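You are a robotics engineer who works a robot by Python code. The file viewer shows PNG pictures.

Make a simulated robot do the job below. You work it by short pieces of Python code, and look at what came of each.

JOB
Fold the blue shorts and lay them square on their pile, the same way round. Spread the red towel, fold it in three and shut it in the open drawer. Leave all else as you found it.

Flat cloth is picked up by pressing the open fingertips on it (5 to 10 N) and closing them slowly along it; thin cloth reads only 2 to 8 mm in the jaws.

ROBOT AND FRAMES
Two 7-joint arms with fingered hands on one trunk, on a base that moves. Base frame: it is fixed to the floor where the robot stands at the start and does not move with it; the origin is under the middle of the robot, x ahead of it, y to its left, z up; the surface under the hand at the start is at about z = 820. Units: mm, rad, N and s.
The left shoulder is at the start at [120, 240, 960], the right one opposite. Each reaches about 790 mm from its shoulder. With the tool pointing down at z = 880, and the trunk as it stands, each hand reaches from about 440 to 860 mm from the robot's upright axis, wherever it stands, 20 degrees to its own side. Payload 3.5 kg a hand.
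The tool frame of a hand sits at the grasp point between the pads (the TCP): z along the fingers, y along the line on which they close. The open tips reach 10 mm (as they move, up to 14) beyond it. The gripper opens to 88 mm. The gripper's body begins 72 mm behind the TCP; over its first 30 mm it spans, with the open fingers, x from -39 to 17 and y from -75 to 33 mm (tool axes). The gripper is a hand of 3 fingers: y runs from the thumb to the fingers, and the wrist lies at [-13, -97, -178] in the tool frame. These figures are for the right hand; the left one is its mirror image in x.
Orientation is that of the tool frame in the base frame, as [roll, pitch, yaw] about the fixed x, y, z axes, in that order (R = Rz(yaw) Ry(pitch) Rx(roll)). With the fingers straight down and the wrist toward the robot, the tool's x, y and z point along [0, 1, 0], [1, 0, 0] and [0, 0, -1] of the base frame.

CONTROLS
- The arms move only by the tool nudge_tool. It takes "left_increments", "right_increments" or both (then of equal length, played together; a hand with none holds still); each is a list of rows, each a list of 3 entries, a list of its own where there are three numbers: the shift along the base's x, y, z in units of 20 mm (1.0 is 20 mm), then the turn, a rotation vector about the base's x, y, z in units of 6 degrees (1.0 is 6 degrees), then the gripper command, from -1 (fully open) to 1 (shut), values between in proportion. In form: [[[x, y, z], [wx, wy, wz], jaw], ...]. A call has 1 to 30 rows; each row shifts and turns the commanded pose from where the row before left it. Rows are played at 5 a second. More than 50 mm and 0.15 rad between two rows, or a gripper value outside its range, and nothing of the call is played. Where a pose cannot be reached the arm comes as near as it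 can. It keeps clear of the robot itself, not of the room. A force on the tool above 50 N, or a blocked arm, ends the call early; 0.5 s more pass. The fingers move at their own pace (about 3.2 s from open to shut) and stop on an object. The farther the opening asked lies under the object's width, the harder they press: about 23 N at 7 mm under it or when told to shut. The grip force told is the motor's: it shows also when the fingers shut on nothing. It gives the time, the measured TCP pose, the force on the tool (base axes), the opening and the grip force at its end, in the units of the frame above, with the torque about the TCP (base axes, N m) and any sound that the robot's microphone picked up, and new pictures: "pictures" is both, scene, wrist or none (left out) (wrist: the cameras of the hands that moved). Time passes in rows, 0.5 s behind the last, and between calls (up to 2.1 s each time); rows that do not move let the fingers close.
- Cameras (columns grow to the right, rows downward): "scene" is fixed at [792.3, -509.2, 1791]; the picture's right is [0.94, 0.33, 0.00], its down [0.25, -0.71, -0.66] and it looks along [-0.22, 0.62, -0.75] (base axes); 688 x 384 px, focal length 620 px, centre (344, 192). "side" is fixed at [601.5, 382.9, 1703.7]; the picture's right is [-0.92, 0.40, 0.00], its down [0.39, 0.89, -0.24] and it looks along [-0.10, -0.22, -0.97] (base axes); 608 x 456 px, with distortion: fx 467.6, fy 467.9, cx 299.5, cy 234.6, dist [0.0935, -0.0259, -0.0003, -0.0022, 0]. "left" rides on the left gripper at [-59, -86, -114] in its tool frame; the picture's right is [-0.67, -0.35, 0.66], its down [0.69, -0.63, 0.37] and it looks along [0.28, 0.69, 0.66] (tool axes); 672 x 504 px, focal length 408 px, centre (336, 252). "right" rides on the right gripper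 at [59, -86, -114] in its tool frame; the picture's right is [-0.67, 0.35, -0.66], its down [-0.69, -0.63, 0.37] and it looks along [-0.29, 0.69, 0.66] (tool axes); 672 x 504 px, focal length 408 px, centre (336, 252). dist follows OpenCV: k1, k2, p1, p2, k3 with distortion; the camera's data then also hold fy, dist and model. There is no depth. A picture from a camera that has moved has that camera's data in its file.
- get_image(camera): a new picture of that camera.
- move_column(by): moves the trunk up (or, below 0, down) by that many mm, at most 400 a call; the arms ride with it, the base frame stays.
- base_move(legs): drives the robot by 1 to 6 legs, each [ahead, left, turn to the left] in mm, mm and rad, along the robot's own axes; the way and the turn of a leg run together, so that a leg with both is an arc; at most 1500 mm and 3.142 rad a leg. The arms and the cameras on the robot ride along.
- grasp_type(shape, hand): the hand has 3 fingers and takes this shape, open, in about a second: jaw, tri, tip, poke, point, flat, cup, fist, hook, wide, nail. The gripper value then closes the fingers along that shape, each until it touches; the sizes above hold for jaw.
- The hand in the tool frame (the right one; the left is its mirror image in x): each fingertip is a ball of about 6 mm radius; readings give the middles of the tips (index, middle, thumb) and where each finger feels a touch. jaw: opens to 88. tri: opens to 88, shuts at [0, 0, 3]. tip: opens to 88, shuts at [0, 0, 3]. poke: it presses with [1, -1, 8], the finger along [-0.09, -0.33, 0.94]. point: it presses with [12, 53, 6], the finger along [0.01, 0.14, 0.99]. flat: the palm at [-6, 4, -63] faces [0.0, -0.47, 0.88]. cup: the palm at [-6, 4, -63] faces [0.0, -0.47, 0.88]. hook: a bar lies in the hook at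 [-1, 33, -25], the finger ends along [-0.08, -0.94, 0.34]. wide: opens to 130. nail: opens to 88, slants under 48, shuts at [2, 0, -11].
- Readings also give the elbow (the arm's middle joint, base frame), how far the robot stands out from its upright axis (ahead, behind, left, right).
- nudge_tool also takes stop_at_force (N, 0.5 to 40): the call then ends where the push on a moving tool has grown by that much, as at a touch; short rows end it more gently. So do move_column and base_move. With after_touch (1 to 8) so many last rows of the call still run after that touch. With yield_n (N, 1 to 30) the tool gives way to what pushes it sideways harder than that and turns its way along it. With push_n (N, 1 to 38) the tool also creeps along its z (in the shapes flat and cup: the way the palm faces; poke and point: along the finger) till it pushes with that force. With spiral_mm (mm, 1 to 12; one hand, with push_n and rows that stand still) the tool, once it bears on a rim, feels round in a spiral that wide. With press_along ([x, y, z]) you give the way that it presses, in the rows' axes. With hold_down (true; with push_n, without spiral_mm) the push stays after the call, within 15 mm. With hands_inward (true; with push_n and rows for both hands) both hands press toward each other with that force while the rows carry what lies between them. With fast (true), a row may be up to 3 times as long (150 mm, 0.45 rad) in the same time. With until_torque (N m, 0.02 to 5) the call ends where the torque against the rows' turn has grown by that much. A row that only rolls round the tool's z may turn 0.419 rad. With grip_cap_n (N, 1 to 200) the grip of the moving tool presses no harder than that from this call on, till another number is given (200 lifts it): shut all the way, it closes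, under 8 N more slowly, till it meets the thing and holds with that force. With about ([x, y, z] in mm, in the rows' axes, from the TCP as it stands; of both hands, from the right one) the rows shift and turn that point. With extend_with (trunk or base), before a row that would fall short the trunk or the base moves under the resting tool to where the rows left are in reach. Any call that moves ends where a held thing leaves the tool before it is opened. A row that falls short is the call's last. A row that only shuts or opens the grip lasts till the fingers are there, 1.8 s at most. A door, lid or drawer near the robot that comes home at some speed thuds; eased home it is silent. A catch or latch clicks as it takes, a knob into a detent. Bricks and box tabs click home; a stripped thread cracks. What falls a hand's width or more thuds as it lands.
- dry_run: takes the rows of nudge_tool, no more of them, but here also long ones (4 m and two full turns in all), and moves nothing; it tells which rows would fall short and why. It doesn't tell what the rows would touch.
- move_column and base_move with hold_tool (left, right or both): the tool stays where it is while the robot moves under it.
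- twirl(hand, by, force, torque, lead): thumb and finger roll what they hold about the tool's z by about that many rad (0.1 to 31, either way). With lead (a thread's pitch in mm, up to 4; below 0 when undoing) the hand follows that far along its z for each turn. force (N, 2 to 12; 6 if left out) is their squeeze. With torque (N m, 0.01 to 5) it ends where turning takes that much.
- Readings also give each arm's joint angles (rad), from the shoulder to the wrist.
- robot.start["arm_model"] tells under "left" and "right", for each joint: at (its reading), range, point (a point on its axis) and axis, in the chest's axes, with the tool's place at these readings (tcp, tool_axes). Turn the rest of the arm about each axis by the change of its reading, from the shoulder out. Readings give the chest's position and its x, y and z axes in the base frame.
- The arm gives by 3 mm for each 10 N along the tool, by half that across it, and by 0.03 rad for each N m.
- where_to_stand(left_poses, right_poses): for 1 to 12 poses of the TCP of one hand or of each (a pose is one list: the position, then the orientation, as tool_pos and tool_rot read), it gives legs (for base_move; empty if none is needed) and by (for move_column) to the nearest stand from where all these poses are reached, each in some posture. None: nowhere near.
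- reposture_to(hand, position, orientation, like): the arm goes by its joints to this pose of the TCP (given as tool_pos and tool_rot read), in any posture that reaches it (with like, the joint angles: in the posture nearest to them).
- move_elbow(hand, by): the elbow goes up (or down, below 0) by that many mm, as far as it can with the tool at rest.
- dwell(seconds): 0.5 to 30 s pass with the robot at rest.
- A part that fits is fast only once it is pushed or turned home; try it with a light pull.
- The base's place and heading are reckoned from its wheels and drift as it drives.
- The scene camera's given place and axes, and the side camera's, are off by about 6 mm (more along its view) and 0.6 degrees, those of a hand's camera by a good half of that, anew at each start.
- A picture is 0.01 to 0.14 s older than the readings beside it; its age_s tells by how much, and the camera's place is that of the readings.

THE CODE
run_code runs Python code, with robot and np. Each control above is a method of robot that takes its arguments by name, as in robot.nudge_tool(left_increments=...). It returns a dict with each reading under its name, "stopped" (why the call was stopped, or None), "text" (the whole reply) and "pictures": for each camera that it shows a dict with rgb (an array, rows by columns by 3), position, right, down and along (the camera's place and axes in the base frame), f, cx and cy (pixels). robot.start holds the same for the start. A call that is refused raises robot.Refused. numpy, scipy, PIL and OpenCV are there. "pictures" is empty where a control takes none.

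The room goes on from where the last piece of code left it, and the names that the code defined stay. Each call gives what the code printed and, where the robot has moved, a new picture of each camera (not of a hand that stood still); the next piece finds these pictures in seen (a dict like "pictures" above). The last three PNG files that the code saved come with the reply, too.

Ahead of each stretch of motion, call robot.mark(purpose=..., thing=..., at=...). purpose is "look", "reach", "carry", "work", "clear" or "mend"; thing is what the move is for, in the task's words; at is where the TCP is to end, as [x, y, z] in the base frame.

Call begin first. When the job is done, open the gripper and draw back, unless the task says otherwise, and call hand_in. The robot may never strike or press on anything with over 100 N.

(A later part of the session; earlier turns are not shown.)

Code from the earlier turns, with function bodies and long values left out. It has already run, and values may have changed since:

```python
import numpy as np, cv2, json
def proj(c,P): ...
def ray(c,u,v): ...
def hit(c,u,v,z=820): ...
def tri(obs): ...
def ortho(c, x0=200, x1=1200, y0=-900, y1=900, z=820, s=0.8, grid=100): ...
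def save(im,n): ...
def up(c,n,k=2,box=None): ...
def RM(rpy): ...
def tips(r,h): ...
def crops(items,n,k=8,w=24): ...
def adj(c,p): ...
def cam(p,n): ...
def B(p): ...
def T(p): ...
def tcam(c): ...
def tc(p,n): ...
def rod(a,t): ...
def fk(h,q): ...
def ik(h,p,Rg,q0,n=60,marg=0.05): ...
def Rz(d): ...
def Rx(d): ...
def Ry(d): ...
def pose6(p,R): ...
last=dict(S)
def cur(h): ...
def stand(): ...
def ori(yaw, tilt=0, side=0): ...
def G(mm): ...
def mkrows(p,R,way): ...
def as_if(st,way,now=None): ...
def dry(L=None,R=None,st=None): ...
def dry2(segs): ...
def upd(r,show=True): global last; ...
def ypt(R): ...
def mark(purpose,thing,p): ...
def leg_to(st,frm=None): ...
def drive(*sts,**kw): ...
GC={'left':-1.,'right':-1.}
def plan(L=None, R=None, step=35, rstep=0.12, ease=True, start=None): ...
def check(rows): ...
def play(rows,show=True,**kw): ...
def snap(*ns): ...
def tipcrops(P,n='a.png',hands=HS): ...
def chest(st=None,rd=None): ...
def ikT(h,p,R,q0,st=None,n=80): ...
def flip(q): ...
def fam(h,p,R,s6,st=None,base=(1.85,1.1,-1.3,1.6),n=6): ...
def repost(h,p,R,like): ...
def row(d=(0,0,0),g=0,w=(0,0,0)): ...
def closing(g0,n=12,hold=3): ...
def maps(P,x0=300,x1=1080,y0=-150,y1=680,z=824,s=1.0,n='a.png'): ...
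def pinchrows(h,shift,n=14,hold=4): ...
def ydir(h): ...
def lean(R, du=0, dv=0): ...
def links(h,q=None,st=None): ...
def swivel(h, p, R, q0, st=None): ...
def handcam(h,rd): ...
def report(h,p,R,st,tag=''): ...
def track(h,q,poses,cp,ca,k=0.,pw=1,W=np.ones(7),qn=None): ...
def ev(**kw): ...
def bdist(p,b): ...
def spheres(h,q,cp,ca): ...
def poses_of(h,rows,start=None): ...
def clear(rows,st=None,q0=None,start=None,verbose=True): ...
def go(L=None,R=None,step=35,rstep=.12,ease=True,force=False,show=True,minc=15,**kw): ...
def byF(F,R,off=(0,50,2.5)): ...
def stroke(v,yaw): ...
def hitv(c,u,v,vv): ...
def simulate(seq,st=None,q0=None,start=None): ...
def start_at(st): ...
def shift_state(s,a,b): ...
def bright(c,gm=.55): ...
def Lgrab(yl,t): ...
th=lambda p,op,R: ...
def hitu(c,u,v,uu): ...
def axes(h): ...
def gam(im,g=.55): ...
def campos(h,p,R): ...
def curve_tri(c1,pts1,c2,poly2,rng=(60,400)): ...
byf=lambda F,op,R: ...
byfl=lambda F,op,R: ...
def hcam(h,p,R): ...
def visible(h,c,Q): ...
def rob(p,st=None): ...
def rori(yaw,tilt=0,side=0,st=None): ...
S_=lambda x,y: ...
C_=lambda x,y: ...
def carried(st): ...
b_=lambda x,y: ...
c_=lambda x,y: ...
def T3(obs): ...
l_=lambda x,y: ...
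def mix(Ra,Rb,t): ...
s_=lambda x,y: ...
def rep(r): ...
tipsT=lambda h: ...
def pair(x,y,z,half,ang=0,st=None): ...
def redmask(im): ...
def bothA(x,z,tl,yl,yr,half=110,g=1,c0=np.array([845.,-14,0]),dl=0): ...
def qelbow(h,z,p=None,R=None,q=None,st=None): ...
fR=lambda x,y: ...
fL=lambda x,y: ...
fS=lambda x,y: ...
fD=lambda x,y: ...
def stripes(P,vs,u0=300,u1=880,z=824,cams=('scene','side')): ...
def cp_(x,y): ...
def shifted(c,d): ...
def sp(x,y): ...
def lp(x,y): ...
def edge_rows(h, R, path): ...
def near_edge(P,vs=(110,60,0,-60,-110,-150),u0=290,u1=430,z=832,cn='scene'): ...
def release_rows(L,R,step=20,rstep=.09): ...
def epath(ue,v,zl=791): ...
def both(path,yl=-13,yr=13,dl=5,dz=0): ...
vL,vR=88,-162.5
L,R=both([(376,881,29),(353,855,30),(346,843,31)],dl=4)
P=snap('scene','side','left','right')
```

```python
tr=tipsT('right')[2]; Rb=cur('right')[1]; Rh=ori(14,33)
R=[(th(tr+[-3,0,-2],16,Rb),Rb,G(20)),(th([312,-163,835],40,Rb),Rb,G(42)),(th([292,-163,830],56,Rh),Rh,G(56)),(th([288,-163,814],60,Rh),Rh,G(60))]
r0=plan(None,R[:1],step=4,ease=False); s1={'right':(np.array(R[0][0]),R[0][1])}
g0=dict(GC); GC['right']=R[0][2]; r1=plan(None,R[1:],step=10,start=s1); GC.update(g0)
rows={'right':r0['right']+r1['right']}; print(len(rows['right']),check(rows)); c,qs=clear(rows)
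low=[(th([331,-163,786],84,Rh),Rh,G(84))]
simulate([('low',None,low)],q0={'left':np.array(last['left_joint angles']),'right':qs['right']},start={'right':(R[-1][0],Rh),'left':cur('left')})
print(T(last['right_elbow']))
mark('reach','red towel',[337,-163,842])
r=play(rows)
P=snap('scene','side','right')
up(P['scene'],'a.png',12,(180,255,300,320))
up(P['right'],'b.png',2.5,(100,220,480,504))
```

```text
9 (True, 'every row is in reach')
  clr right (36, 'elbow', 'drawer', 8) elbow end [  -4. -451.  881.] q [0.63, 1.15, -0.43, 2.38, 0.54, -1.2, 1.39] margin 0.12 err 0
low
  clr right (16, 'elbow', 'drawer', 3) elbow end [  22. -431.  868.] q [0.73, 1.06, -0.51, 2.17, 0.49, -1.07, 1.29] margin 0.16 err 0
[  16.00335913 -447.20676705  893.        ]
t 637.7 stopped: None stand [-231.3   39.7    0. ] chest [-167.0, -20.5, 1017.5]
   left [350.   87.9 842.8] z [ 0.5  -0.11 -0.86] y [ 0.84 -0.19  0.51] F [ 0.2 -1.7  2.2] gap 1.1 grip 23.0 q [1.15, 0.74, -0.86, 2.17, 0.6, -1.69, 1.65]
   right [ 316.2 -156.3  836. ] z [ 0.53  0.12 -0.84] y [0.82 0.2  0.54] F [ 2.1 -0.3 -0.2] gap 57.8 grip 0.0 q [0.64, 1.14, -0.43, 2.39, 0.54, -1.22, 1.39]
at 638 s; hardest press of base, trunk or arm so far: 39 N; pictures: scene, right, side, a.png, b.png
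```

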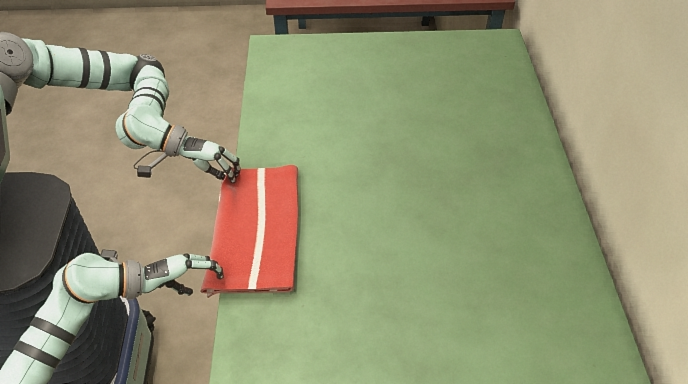

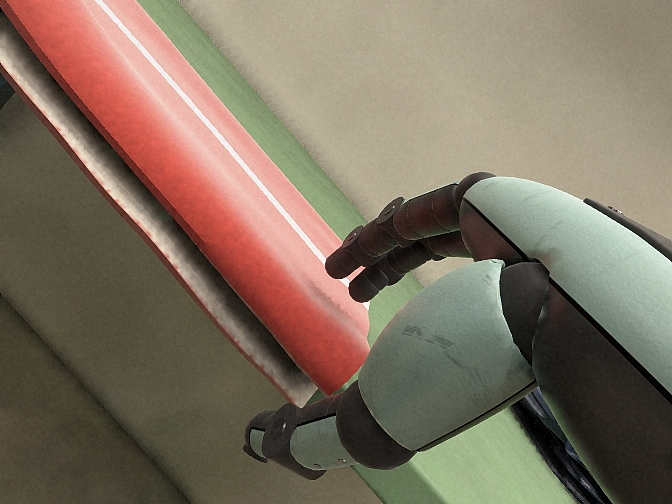

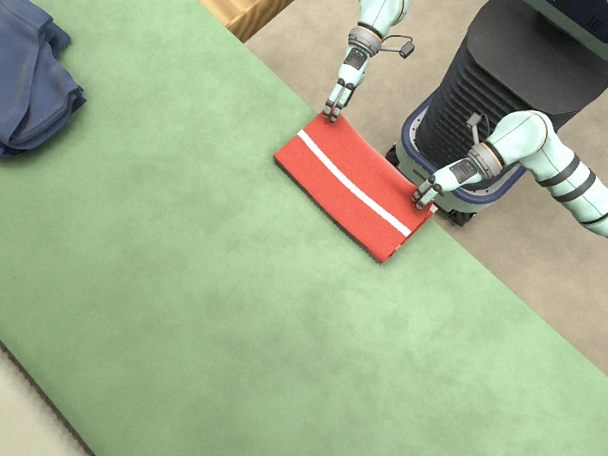

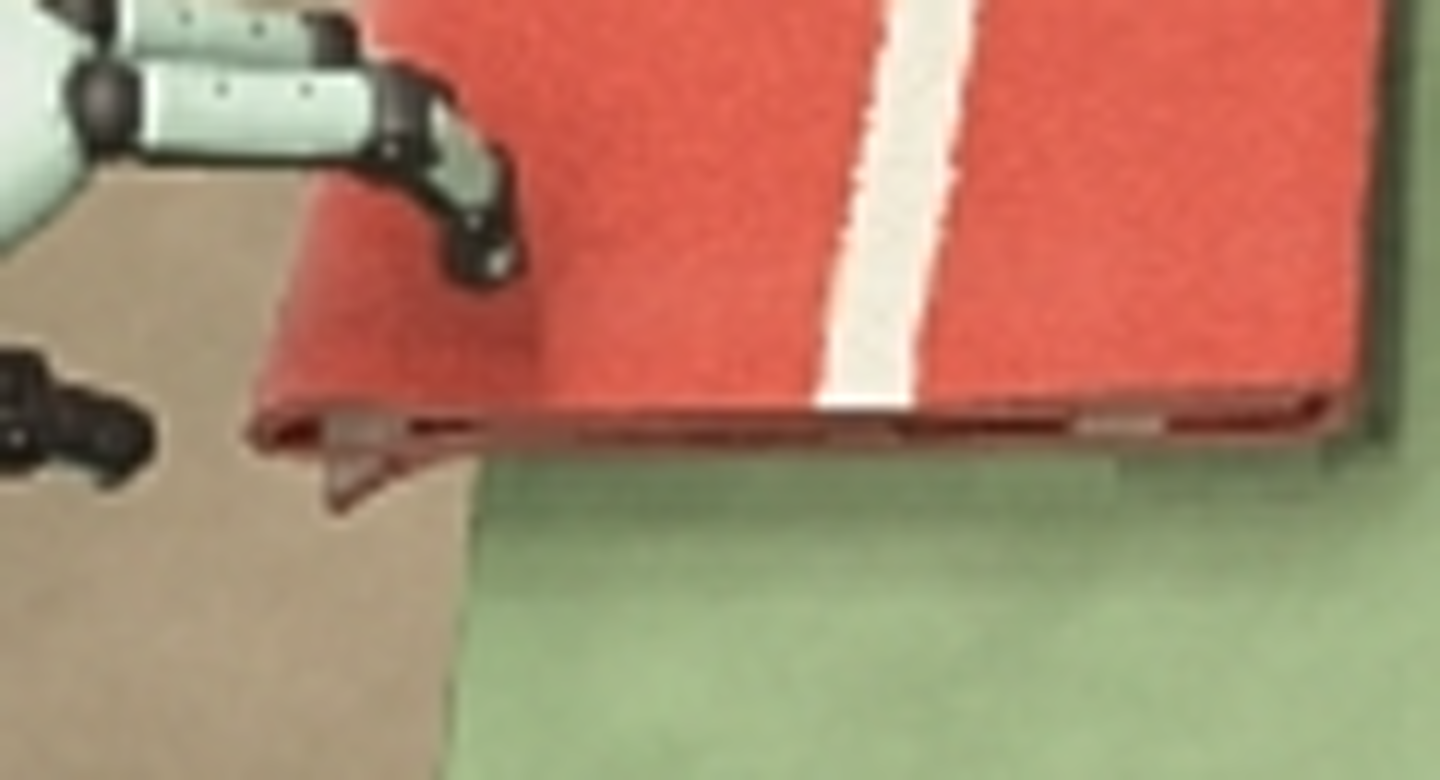

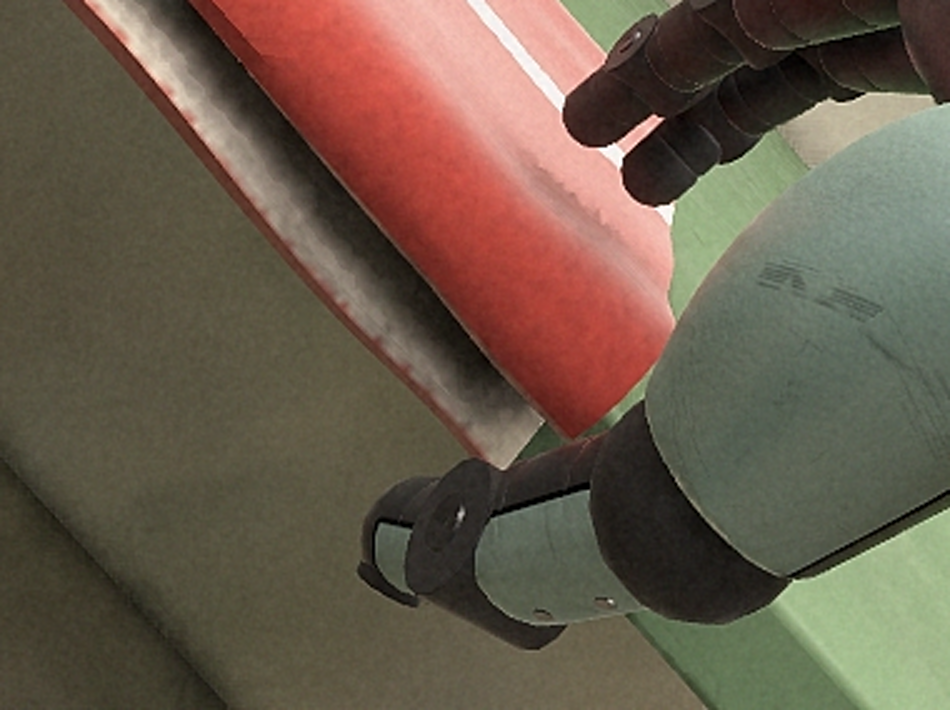

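```python
def epath(ue,v,zl=796):
    p=[([ue-48,v,806],68),([ue-42,v,zl+2],75),([ue-32,v,zl],80),([ue-20,v,zl],80),([ue-11,v,zl+1],79),([ue-9,v,803],73),([ue-9,v,810],66),([ue-9,v,816],59),([ue-8,v,821],52),([ue-7,v,825],46),([ue-6,v,828],40)]
    p+=[([ue-5,v,min(832,829+i)],o) for i,o in enumerate((34,28,22,16,10,4,0,0,0))]
    return p
rows={'right':edge_rows('right',Rh,epath(340,-158))}
print(check(rows)); c,_=clear(rows)
cr=tc(P,'right'); o,d=ray(cr,100+503/2.5,220+468/2.5); print('hem corner',o+d*(314-o[0])/d[0]); o,d=ray(cr,100+573/2.5,220+438/2.5); print('crease corner',o+d*(307-o[0])/d[0])
```

```text
(True, 'every row is in reach')
  clr right (17, 'elbow', 'drawer', 3) elbow end [  11. -444.  880.] q [0.7, 1.12, -0.45, 2.3, 0.57, -1.18, 1.34] margin 0.16 err 0
hem corner [ 314.         -174.6659927   808.71166912]
crease corner [ 307.         -175.39278322  823.57379547]
at 638 s; hardest press of base, trunk or arm so far: 39 N; pictures: scene, side
```

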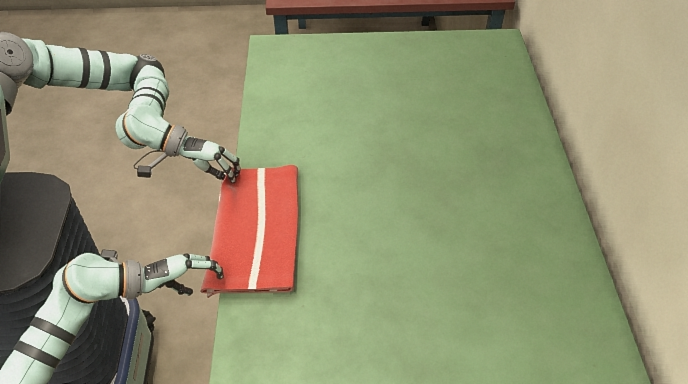

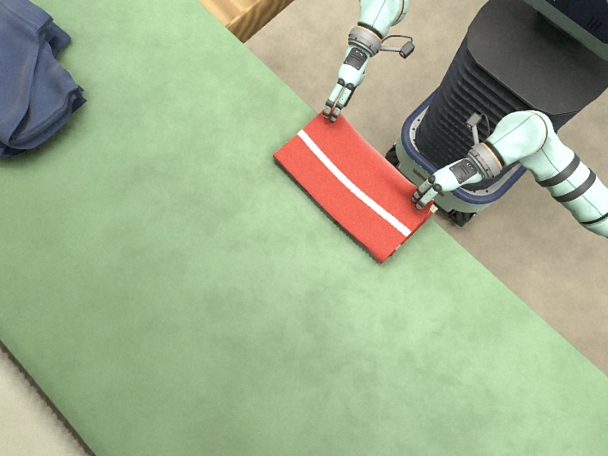

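```python
p=epath(340,-143); p[0][0][1]=-155; p[1][0][1]=-147
rows={'right':edge_rows('right',Rh,p)}
c,_=clear(rows)
mark('reach','red towel',[340,-142,840])
r=play(rows)
P=snap('scene','side','right')
up(P['scene'],'a.png',12,(180,245,300,315))
up(P['right'],'b.png',2.5,(100,220,480,504))
print(tipsT('right'))
```

```text
clr right (10, 'elbow', 'drawer', 2) elbow end [  21. -433.  870.] q [0.73, 1.07, -0.48, 2.31, 0.57, -1.25, 1.35] margin 0.16 err 0
t 642.0 stopped: None stand [-231.3   39.7    0. ] chest [-167.4, -20.5, 1018.1]
   left [349.8  87.9 842.7] z [ 0.5  -0.11 -0.86] y [ 0.84 -0.19  0.51] F [ 0.2 -1.9  1.8] gap 1.1 grip 23.2 q [1.14, 0.73, -0.86, 2.17, 0.59, -1.68, 1.65]
   right [ 339.1 -142.   839.5] z [ 0.53  0.12 -0.84] y [0.82 0.2  0.54] F [2.6 0.3 1.4] gap 4.8 grip 23.5 q [0.74, 1.08, -0.48, 2.31, 0.56, -1.24, 1.36]
[[ 345.80586723 -136.40644158  841.18355835]
 [ 350.64298674 -146.75146271  842.00380997]
 [ 333.30785811 -143.61294037  833.71387676]]
at 642 s; hardest press of base, trunk or arm so far: 39 N; pictures: scene, right, side, a.png, b.png
```

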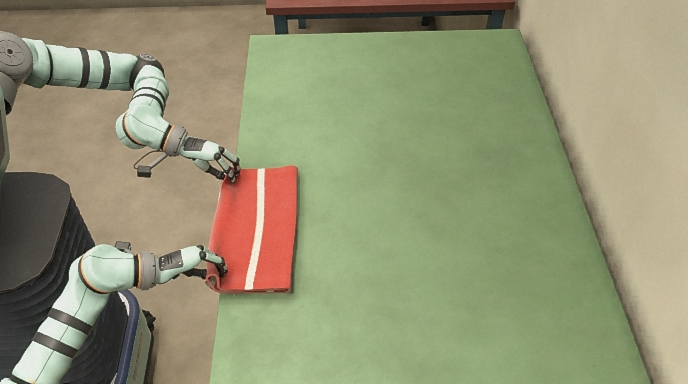

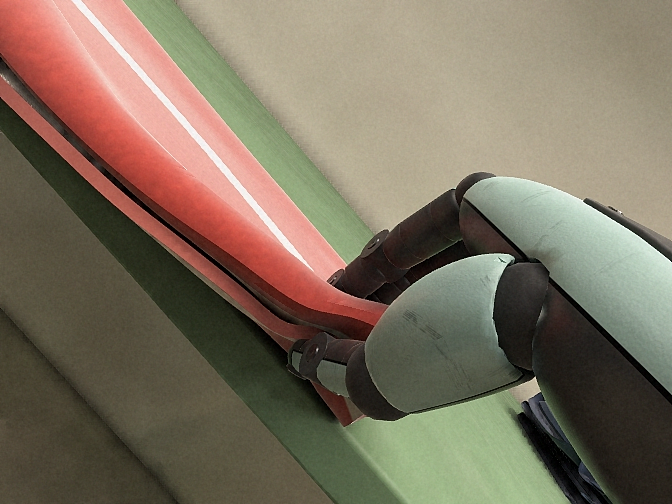

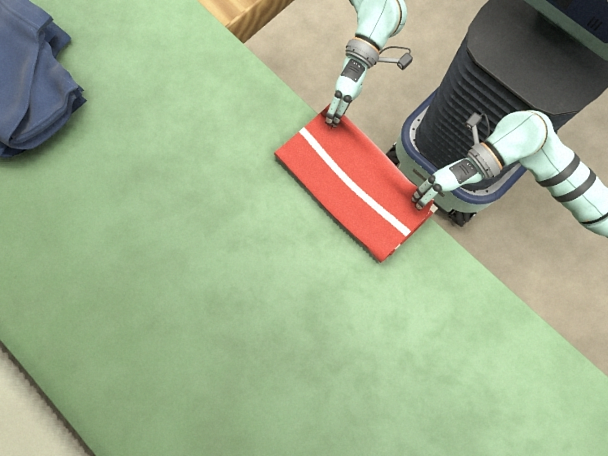

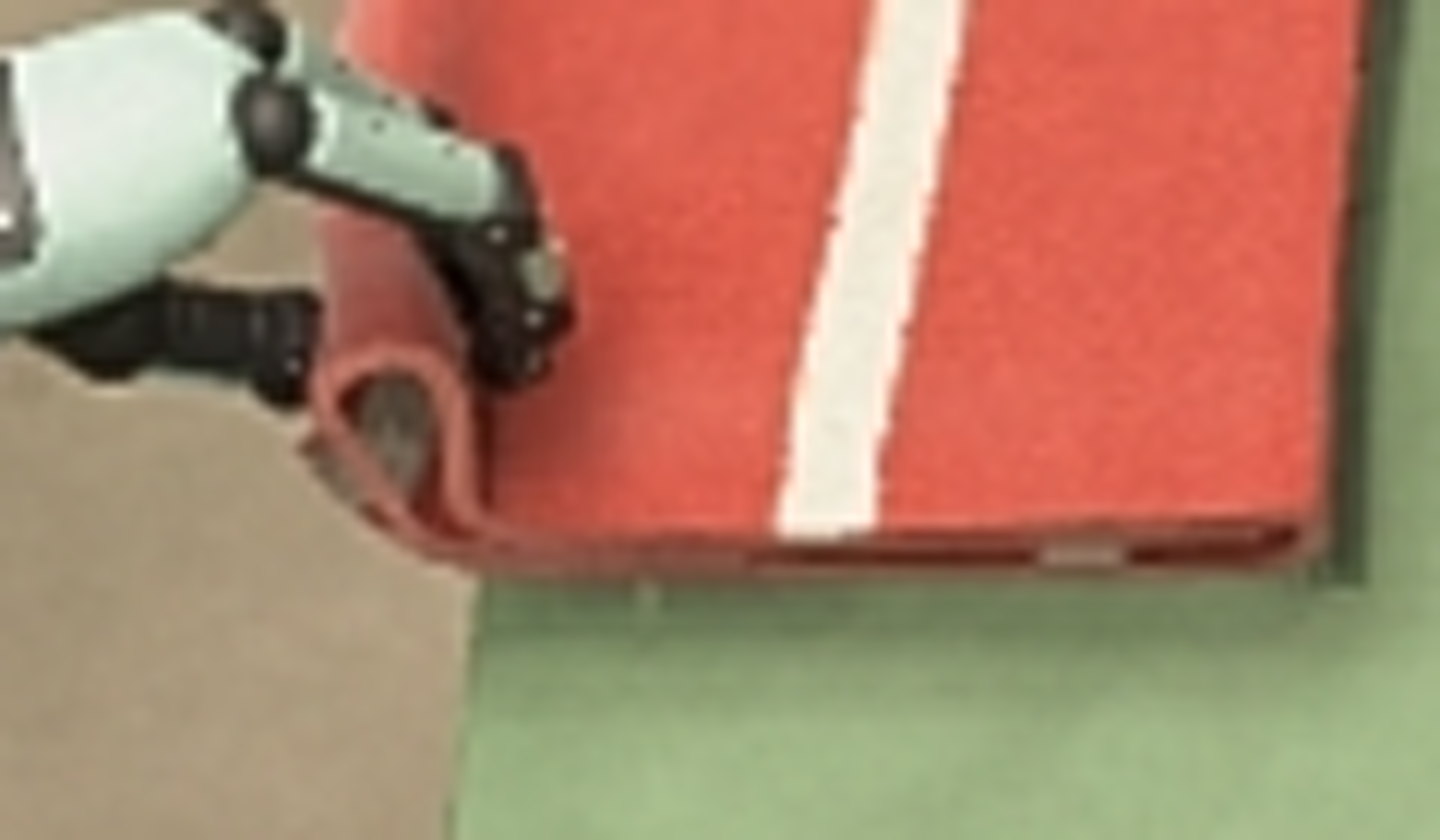

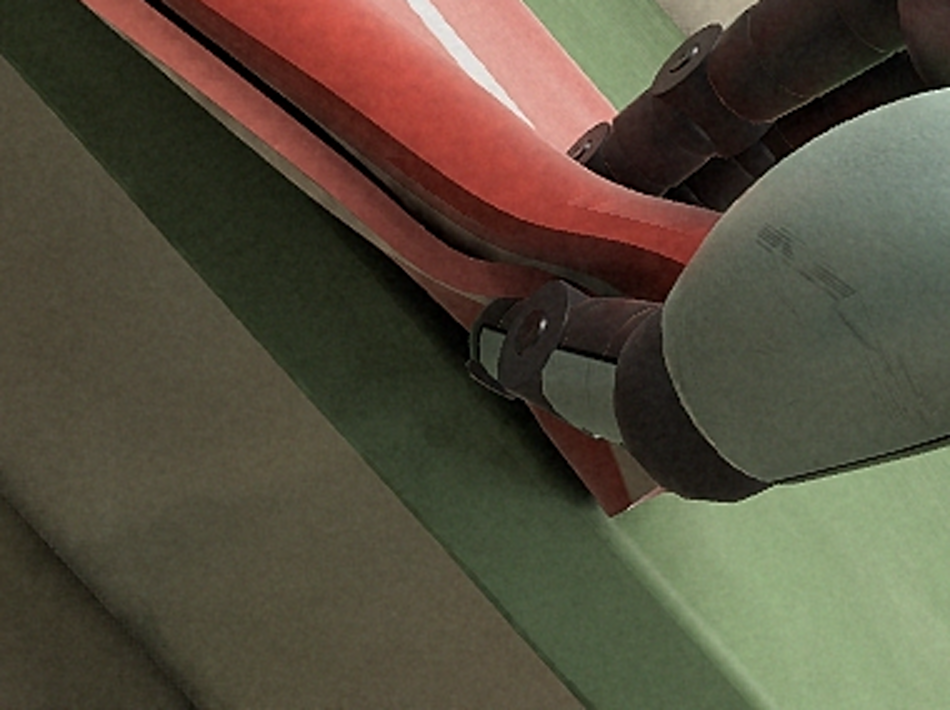

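```python
tl=tipsT('left')[2]; Ra=cur('left')[1]; Rg=ori(-14,44)
L=[(th(tl+[-3,0,-1],16,Ra),Ra,G(20)),(th([314,91,835],40,ori(-13,36)),ori(-13,36),G(42)),(th([296,90,829],54,ori(-14,42)),ori(-14,42),G(54)),(th([293,89,812],58,Rg),Rg,G(58))]
r0=plan(L[:1],None,step=4,ease=False); s1={'left':(np.array(L[0][0]),L[0][1])}
g0=dict(GC); GC['left']=L[0][2]; r1=plan(L[1:],None,step=10,rstep=.06,start=s1); GC.update(g0)
rows={'left':r0['left']+r1['left']}; print(len(rows['left']),check(rows)); c,qs=clear(rows)
simulate([('low',[(th([336,89,796],64,Rg),Rg,G(64)),(th([338,89,824],3,Rg),Rg,1)],None)],q0={'right':np.array(last['right_joint angles']),'left':qs['left']},start={'left':(L[-1][0],Rg),'right':cur('right')})
mark('reach','red towel',[342,89,832])
if c>15: r=play(rows)
P=snap('scene','side','left')
up(P['left'],'b.png',2.5,(200,220,580,504))
maps(P,280,600,-230,230,826,2,'a.png')
```

```text
9 (True, 'every row is in reach')
  clr left (103, 'cuff', 'table', 0) elbow end [ 97. 421. 838.] q [1.01, 0.74, -0.97, 2.29, 0.16, -1.61, 1.74] margin 0.21 err 0
low
  clr left (77, 'cuff', 'table', 1) elbow end [102. 426. 847.] q [1.04, 0.77, -0.97, 2.2, 0.14, -1.5, 1.74] margin 0.30 err 0
t 644.4 stopped: None stand [-231.3   39.7    0. ] chest [-167.1, -20.4, 1017.2]
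   left [315.4  83.9 838.5] z [ 0.68 -0.17 -0.72] y [ 0.69 -0.18  0.7 ] F [ 0.7 -1.3 -2. ] gap 57.6 grip 0.1 q [1.02, 0.75, -0.98, 2.3, 0.16, -1.62, 1.75]
   right [ 339.  -142.1  839.5] z [ 0.53  0.12 -0.84] y [0.82 0.2  0.54] F [ 2. -0.  3.] gap 4.7 grip 23.4 q [0.74, 1.08, -0.48, 2.32, 0.56, -1.25, 1.36]
at 644 s; hardest press of base, trunk or arm so far: 39 N; pictures: scene, left, side, b.png, a.png
```

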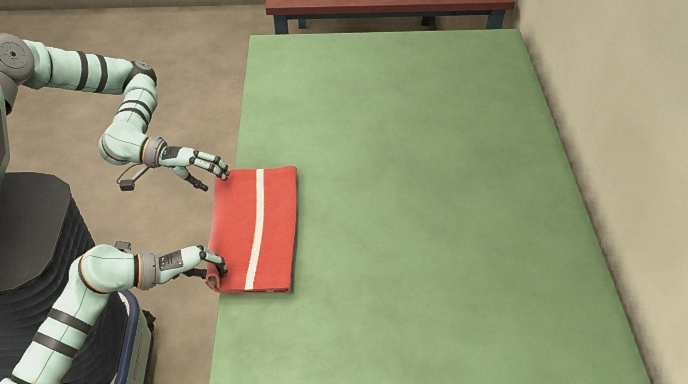

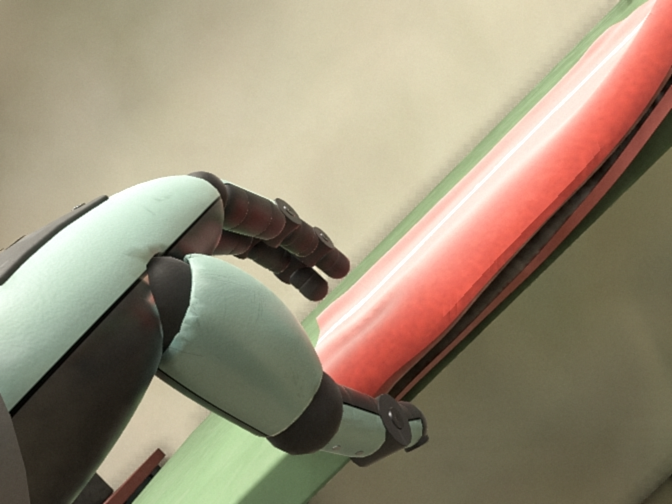

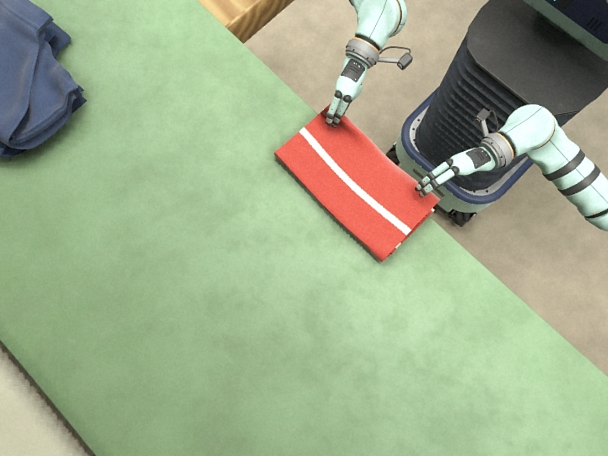

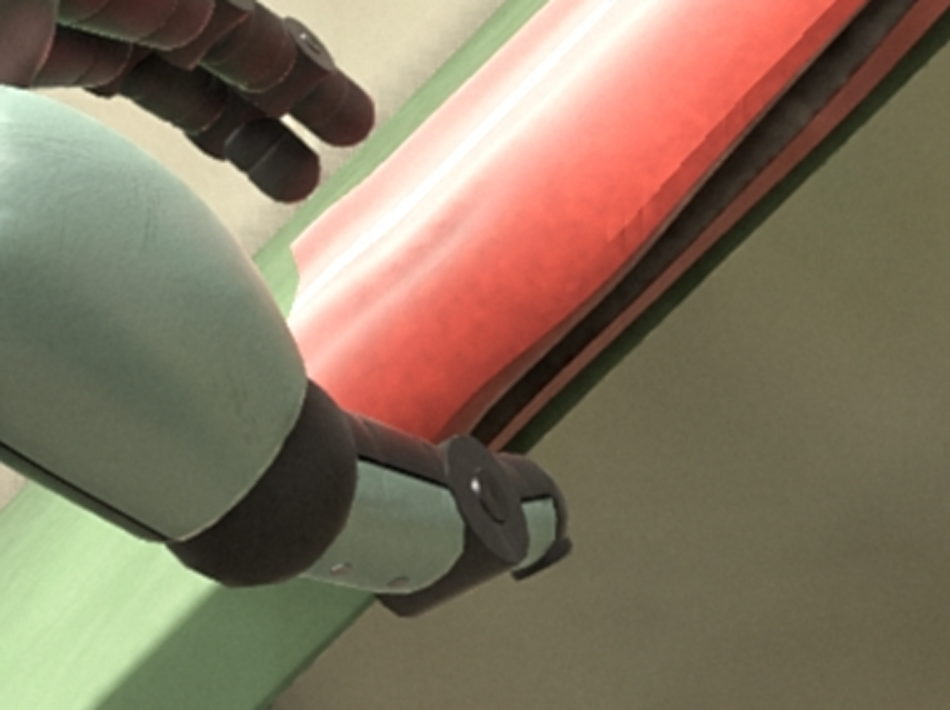

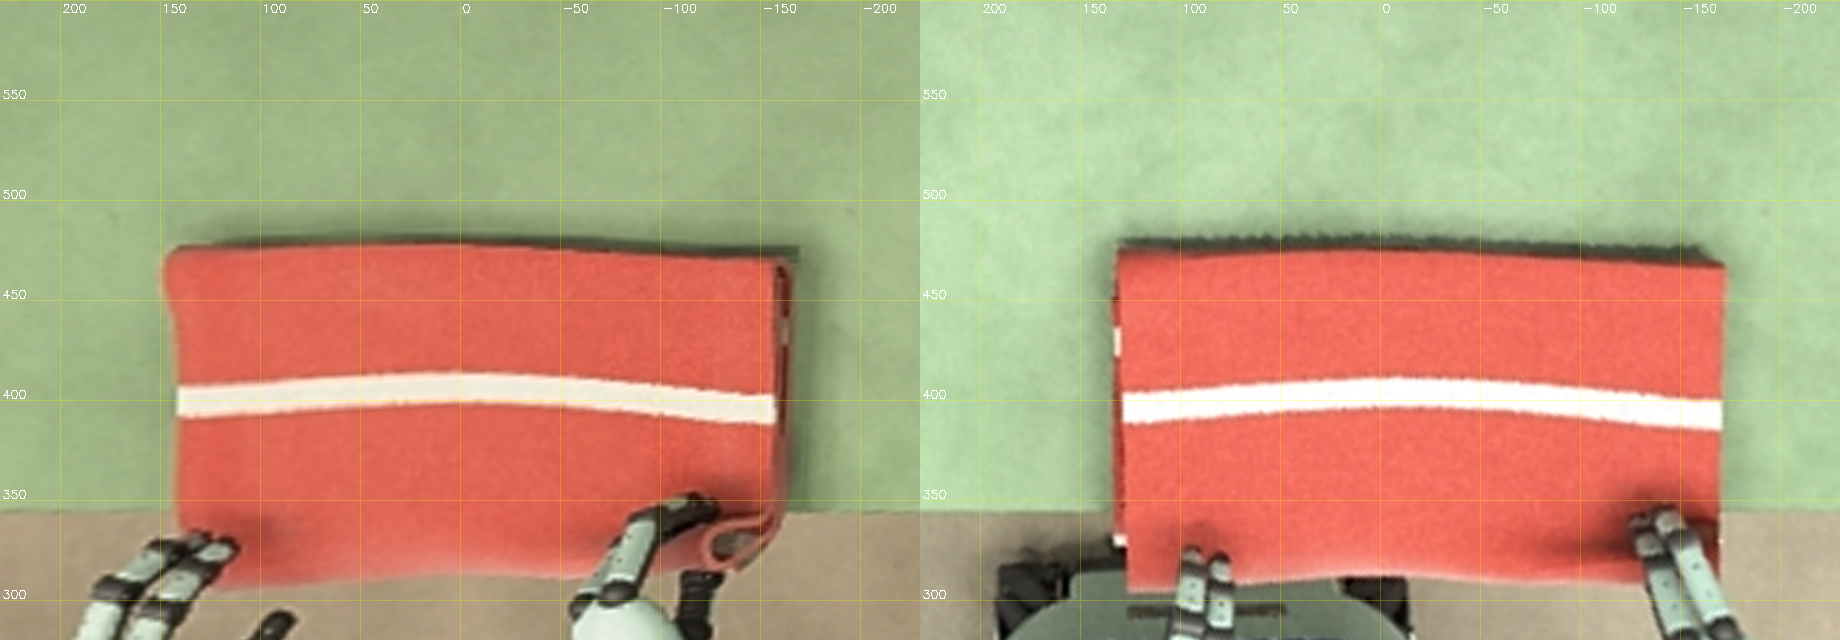

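```python
import inspect
P=snap('scene','side','left','right')
up(P['left'],'a.png',1.6); up(P['right'],'b.png',1.6); up(P['scene'],'c.png',2)
print(cur('left'),cur('right'),tipsT('left').round(),tipsT('right').round(),GC,stand())
for n in P: 
    c=tc(P,n); print(n,np.round(c['position']),np.round(c['along'],2))
```

```text
(array([315.44659671,  83.87284795, 838.5       ]), array([[ 0.24709161,  0.6940575 ,  0.67618779],
       [ 0.96898748, -0.17914329, -0.17020854],
       [ 0.003     ,  0.6972746 , -0.71679783]])) (array([ 339.03348679, -142.14325461,  839.5       ]), array([[-0.235094  ,  0.81604927,  0.52800984],
       [ 0.97194743,  0.20128749,  0.12166157],
       [-0.00699994,  0.54179972, -0.84047848]])) [[340.  72. 861.]
 [344.  86. 859.]
 [294.  89. 812.]] [[ 346. -137.  841.]
 [ 351. -147.  842.]
 [ 333. -144.  834.]] {'left': -0.3181818181818181, 'right': 1.0} [-2.31323910e+02  3.97427805e+01  6.73419935e-03]
scene [ 555. -766. 1788.] [ 0.02  0.65 -0.76]
side [ 696.  140. 1702.] [-0.16 -0.17 -0.97]
left [165.  62. 860.] [1.   0.04 0.01]
right [ 195. -116.  888.] [ 0.98 -0.06 -0.18]
at 644 s; hardest press of base, trunk or arm so far: 39 N; pictures: a.png, b.png, c.png
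```

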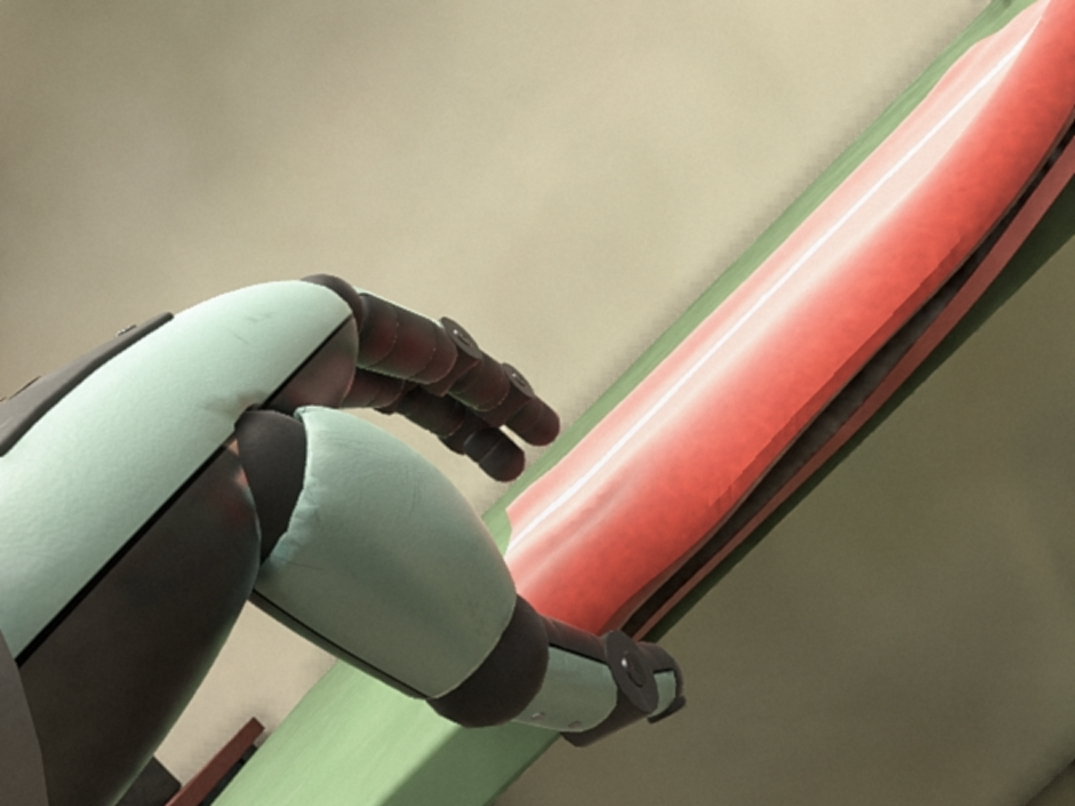

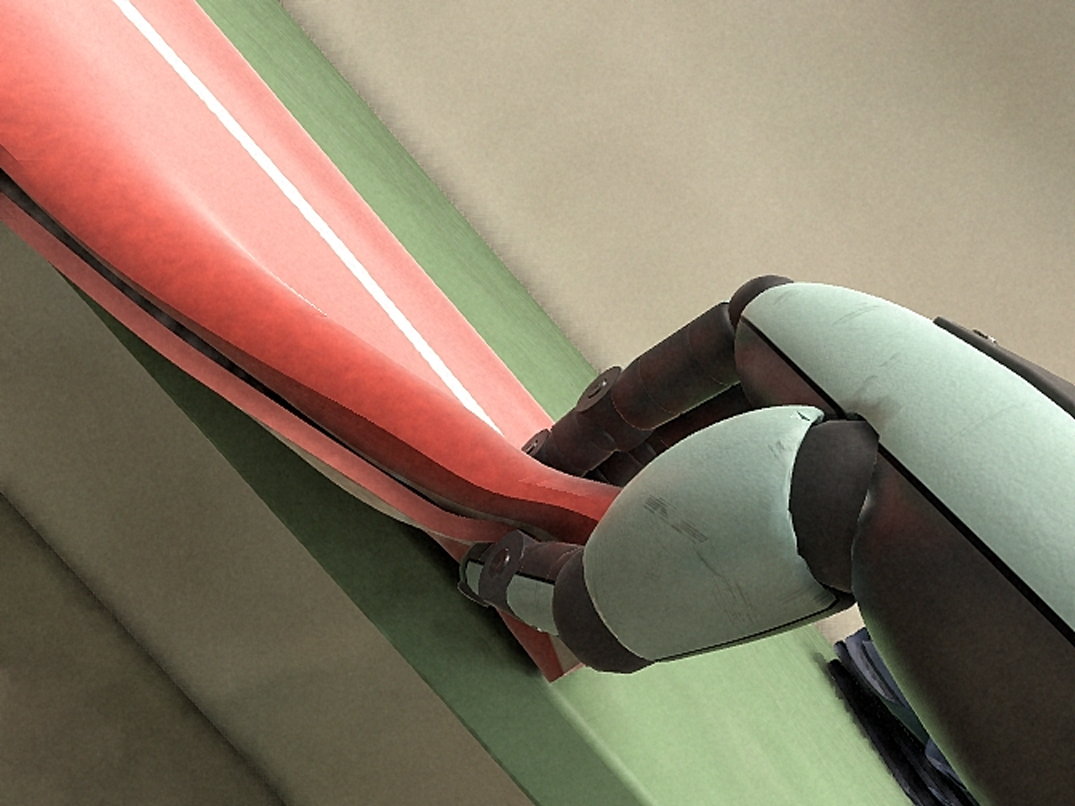

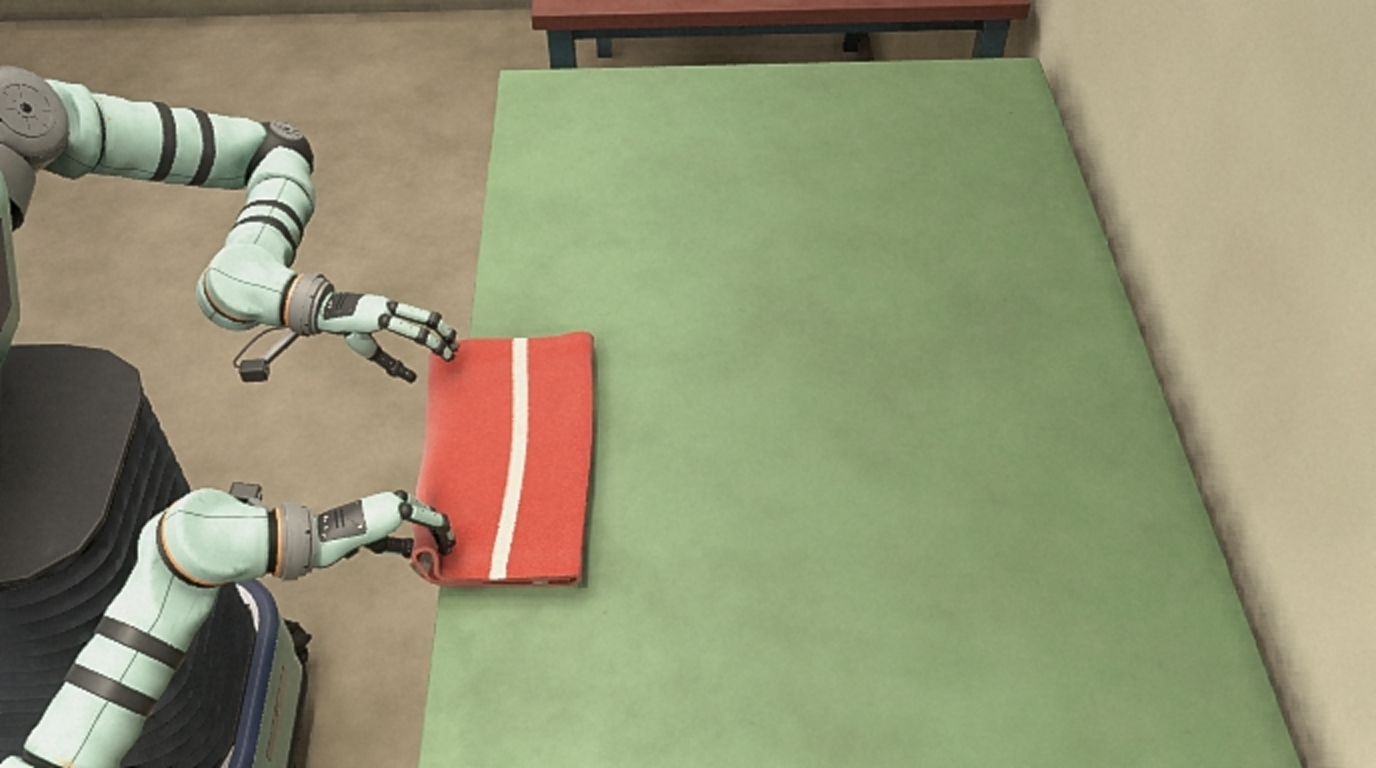

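```python
c=tc(P,'left')
up(P['left'],'a.png',4,box=(340,240,600,480))
def hitu(c,x,y,u):
    o,d=ray(c,x,y); return o+d*(u-o[0])/d[0]
for (x,y) in [(650,630),(700,580),(780,507),(900,385),(1070,182)]:
    print((x,y),[hitu(c,x/1.6,y/1.6,u).round() for u in (320,330,340)])
print('slab bottom')
for (x,y) in [(660,640),(900,405),(1070,238),(500,790)]:
    print((x,y),[hitu(c,x/1.6,y/1.6,u).round() for u in (340,345)])
print('crease bottom')
for (x,y) in [(620,620),(700,545),(780,470),(900,345)]:
    print((x,y),[hitu(c,x/1.6,y/1.6,u).round() for u in (305,315,325)])
cs=tc(P,'side')
save(ortho(cs,260,520,-230,180,812,2.5,50),'b.png')
```

```text
(650, 630) [array([320.,  88., 805.]), array([330.,  89., 801.]), array([340.,  91., 798.])]
(700, 580) [array([320.,  71., 805.]), array([330.,  71., 801.]), array([340.,  72., 798.])]
(780, 507) [array([320.,  45., 804.]), array([330.,  44., 800.]), array([340.,  43., 797.])]
(900, 385) [array([320.,   6., 804.]), array([330.,   2., 801.]), array([340.,  -2., 797.])]
(1070, 182) [array([320., -54., 810.]), array([330., -62., 807.]), array([340., -69., 803.])]
slab bottom
(660, 640) [array([340.,  91., 794.]), array([345.,  92., 792.])]
(900, 405) [array([340.,   2., 793.]), array([345.,   0., 792.])]
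(1070, 238) [array([340., -59., 793.]), array([345., -62., 791.])]
(500, 790) [array([340., 151., 796.]), array([345., 154., 794.])]
crease bottom
(620, 620) [array([305.,  88., 816.]), array([315.,  90., 813.]), array([325.,  92., 810.])]
(700, 545) [array([305.,  65., 816.]), array([315.,  65., 812.]), array([325.,  65., 809.])]
(780, 470) [array([305.,  41., 815.]), array([315.,  40., 812.]), array([325.,  38., 808.])]
(900, 345) [array([305.,   5., 816.]), array([315.,   1., 813.]), array([325.,  -3., 809.])]
at 644 s; hardest press of base, trunk or arm so far: 39 N; pictures: a.png, b.png
```

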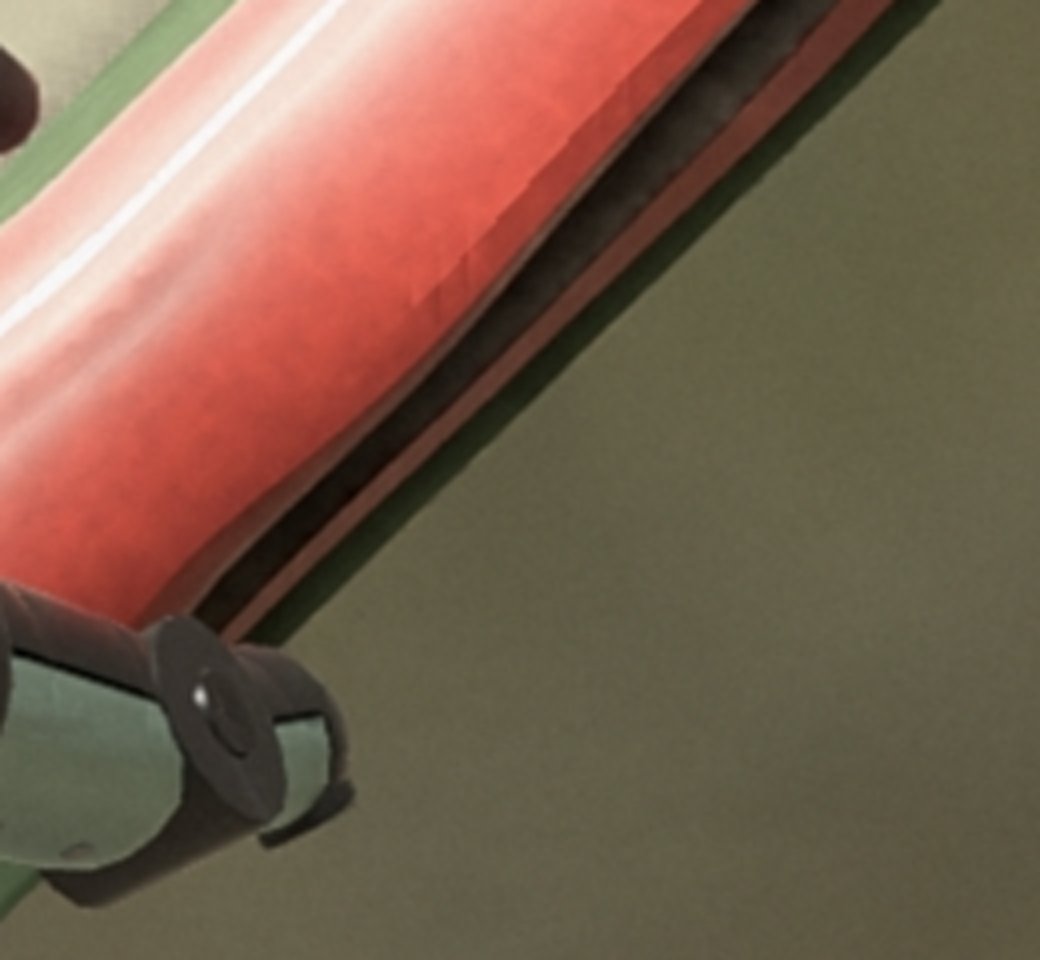

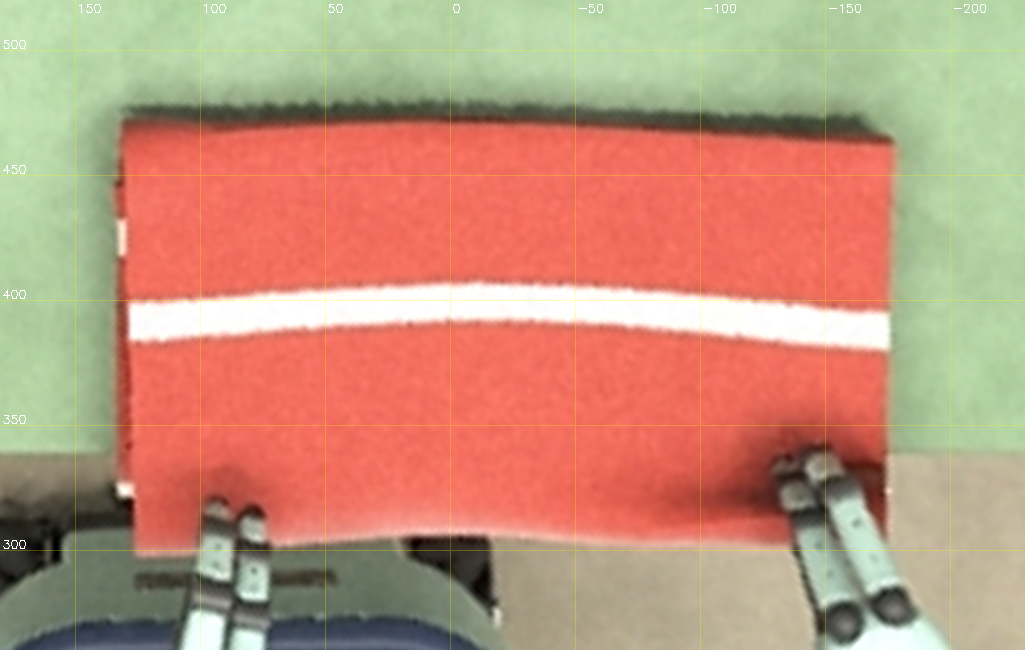

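```python
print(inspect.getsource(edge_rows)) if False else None
Rg=ori(-14,44)
pa=[([297,89,806],68),([303,89,795],75),([313,89,792],80),([325,89,792],80),([334,89,793],79),([336,89,801],73),([336,89,808],66),([336,89,814],59)]
rows=edge_rows('left',Rg,pa)
print(type(rows), rows.keys() if isinstance(rows,dict) else len(rows))
rr=rows if isinstance(rows,dict) else {'left':rows}
print(check(rr)); clear(rr)
for r in rr['left']: print(np.round(T(np.array(r[0])*20),1),np.round(r[1],2),round(r[2],2))
```

```text
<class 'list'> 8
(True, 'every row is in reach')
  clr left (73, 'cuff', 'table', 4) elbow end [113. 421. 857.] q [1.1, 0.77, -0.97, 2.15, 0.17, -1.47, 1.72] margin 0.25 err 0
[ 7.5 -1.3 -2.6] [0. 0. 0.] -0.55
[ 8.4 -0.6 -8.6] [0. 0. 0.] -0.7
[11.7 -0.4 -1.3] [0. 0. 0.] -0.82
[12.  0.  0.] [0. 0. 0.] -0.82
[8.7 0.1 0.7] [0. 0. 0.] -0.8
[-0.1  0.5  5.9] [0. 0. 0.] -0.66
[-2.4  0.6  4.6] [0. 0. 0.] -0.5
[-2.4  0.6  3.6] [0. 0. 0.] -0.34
at 644 s; hardest press of base, trunk or arm so far: 39 N; pictures: scene, side
```

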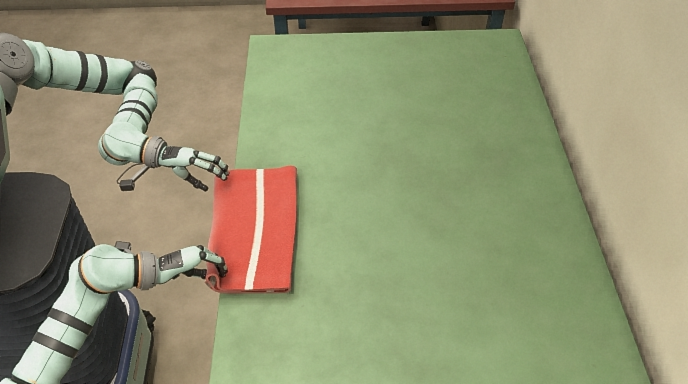

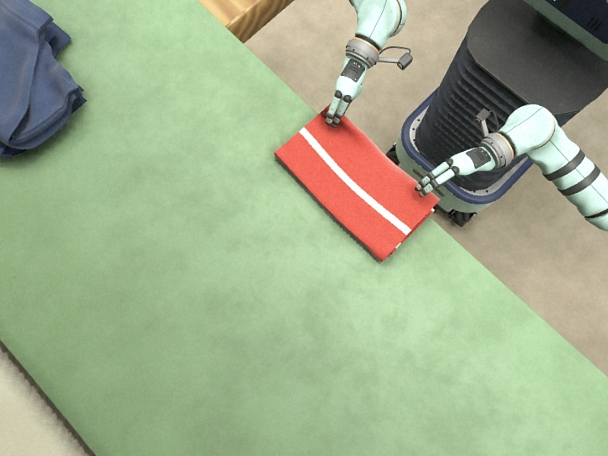

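```python
mark('reach','red towel',[343,88,829])
play({'left':rows})
print(tipsT('left').round())
```

```text
t 646.5 stopped: None stand [-231.3   39.7    0. ] chest [-167.1, -20.3, 1017.5]
   left [359.   83.  840.2] z [ 0.67 -0.17 -0.72] y [ 0.7  -0.18  0.7 ] F [-0.1 -0.9 -2.5] gap 57.9 grip 0.0 q [1.11, 0.78, -0.99, 2.15, 0.18, -1.48, 1.75]
   right [ 339.1 -142.1  839.3] z [ 0.53  0.12 -0.84] y [0.82 0.2  0.54] F [ 1.6 -1.2  2.4] gap 4.7 grip 22.7 q [0.74, 1.08, -0.48, 2.32, 0.56, -1.25, 1.36]
[[384.  71. 862.]
 [388.  85. 862.]
 [339.  89. 815.]]
at 647 s; hardest press of base, trunk or arm so far: 39 N; pictures: scene, left, side
```

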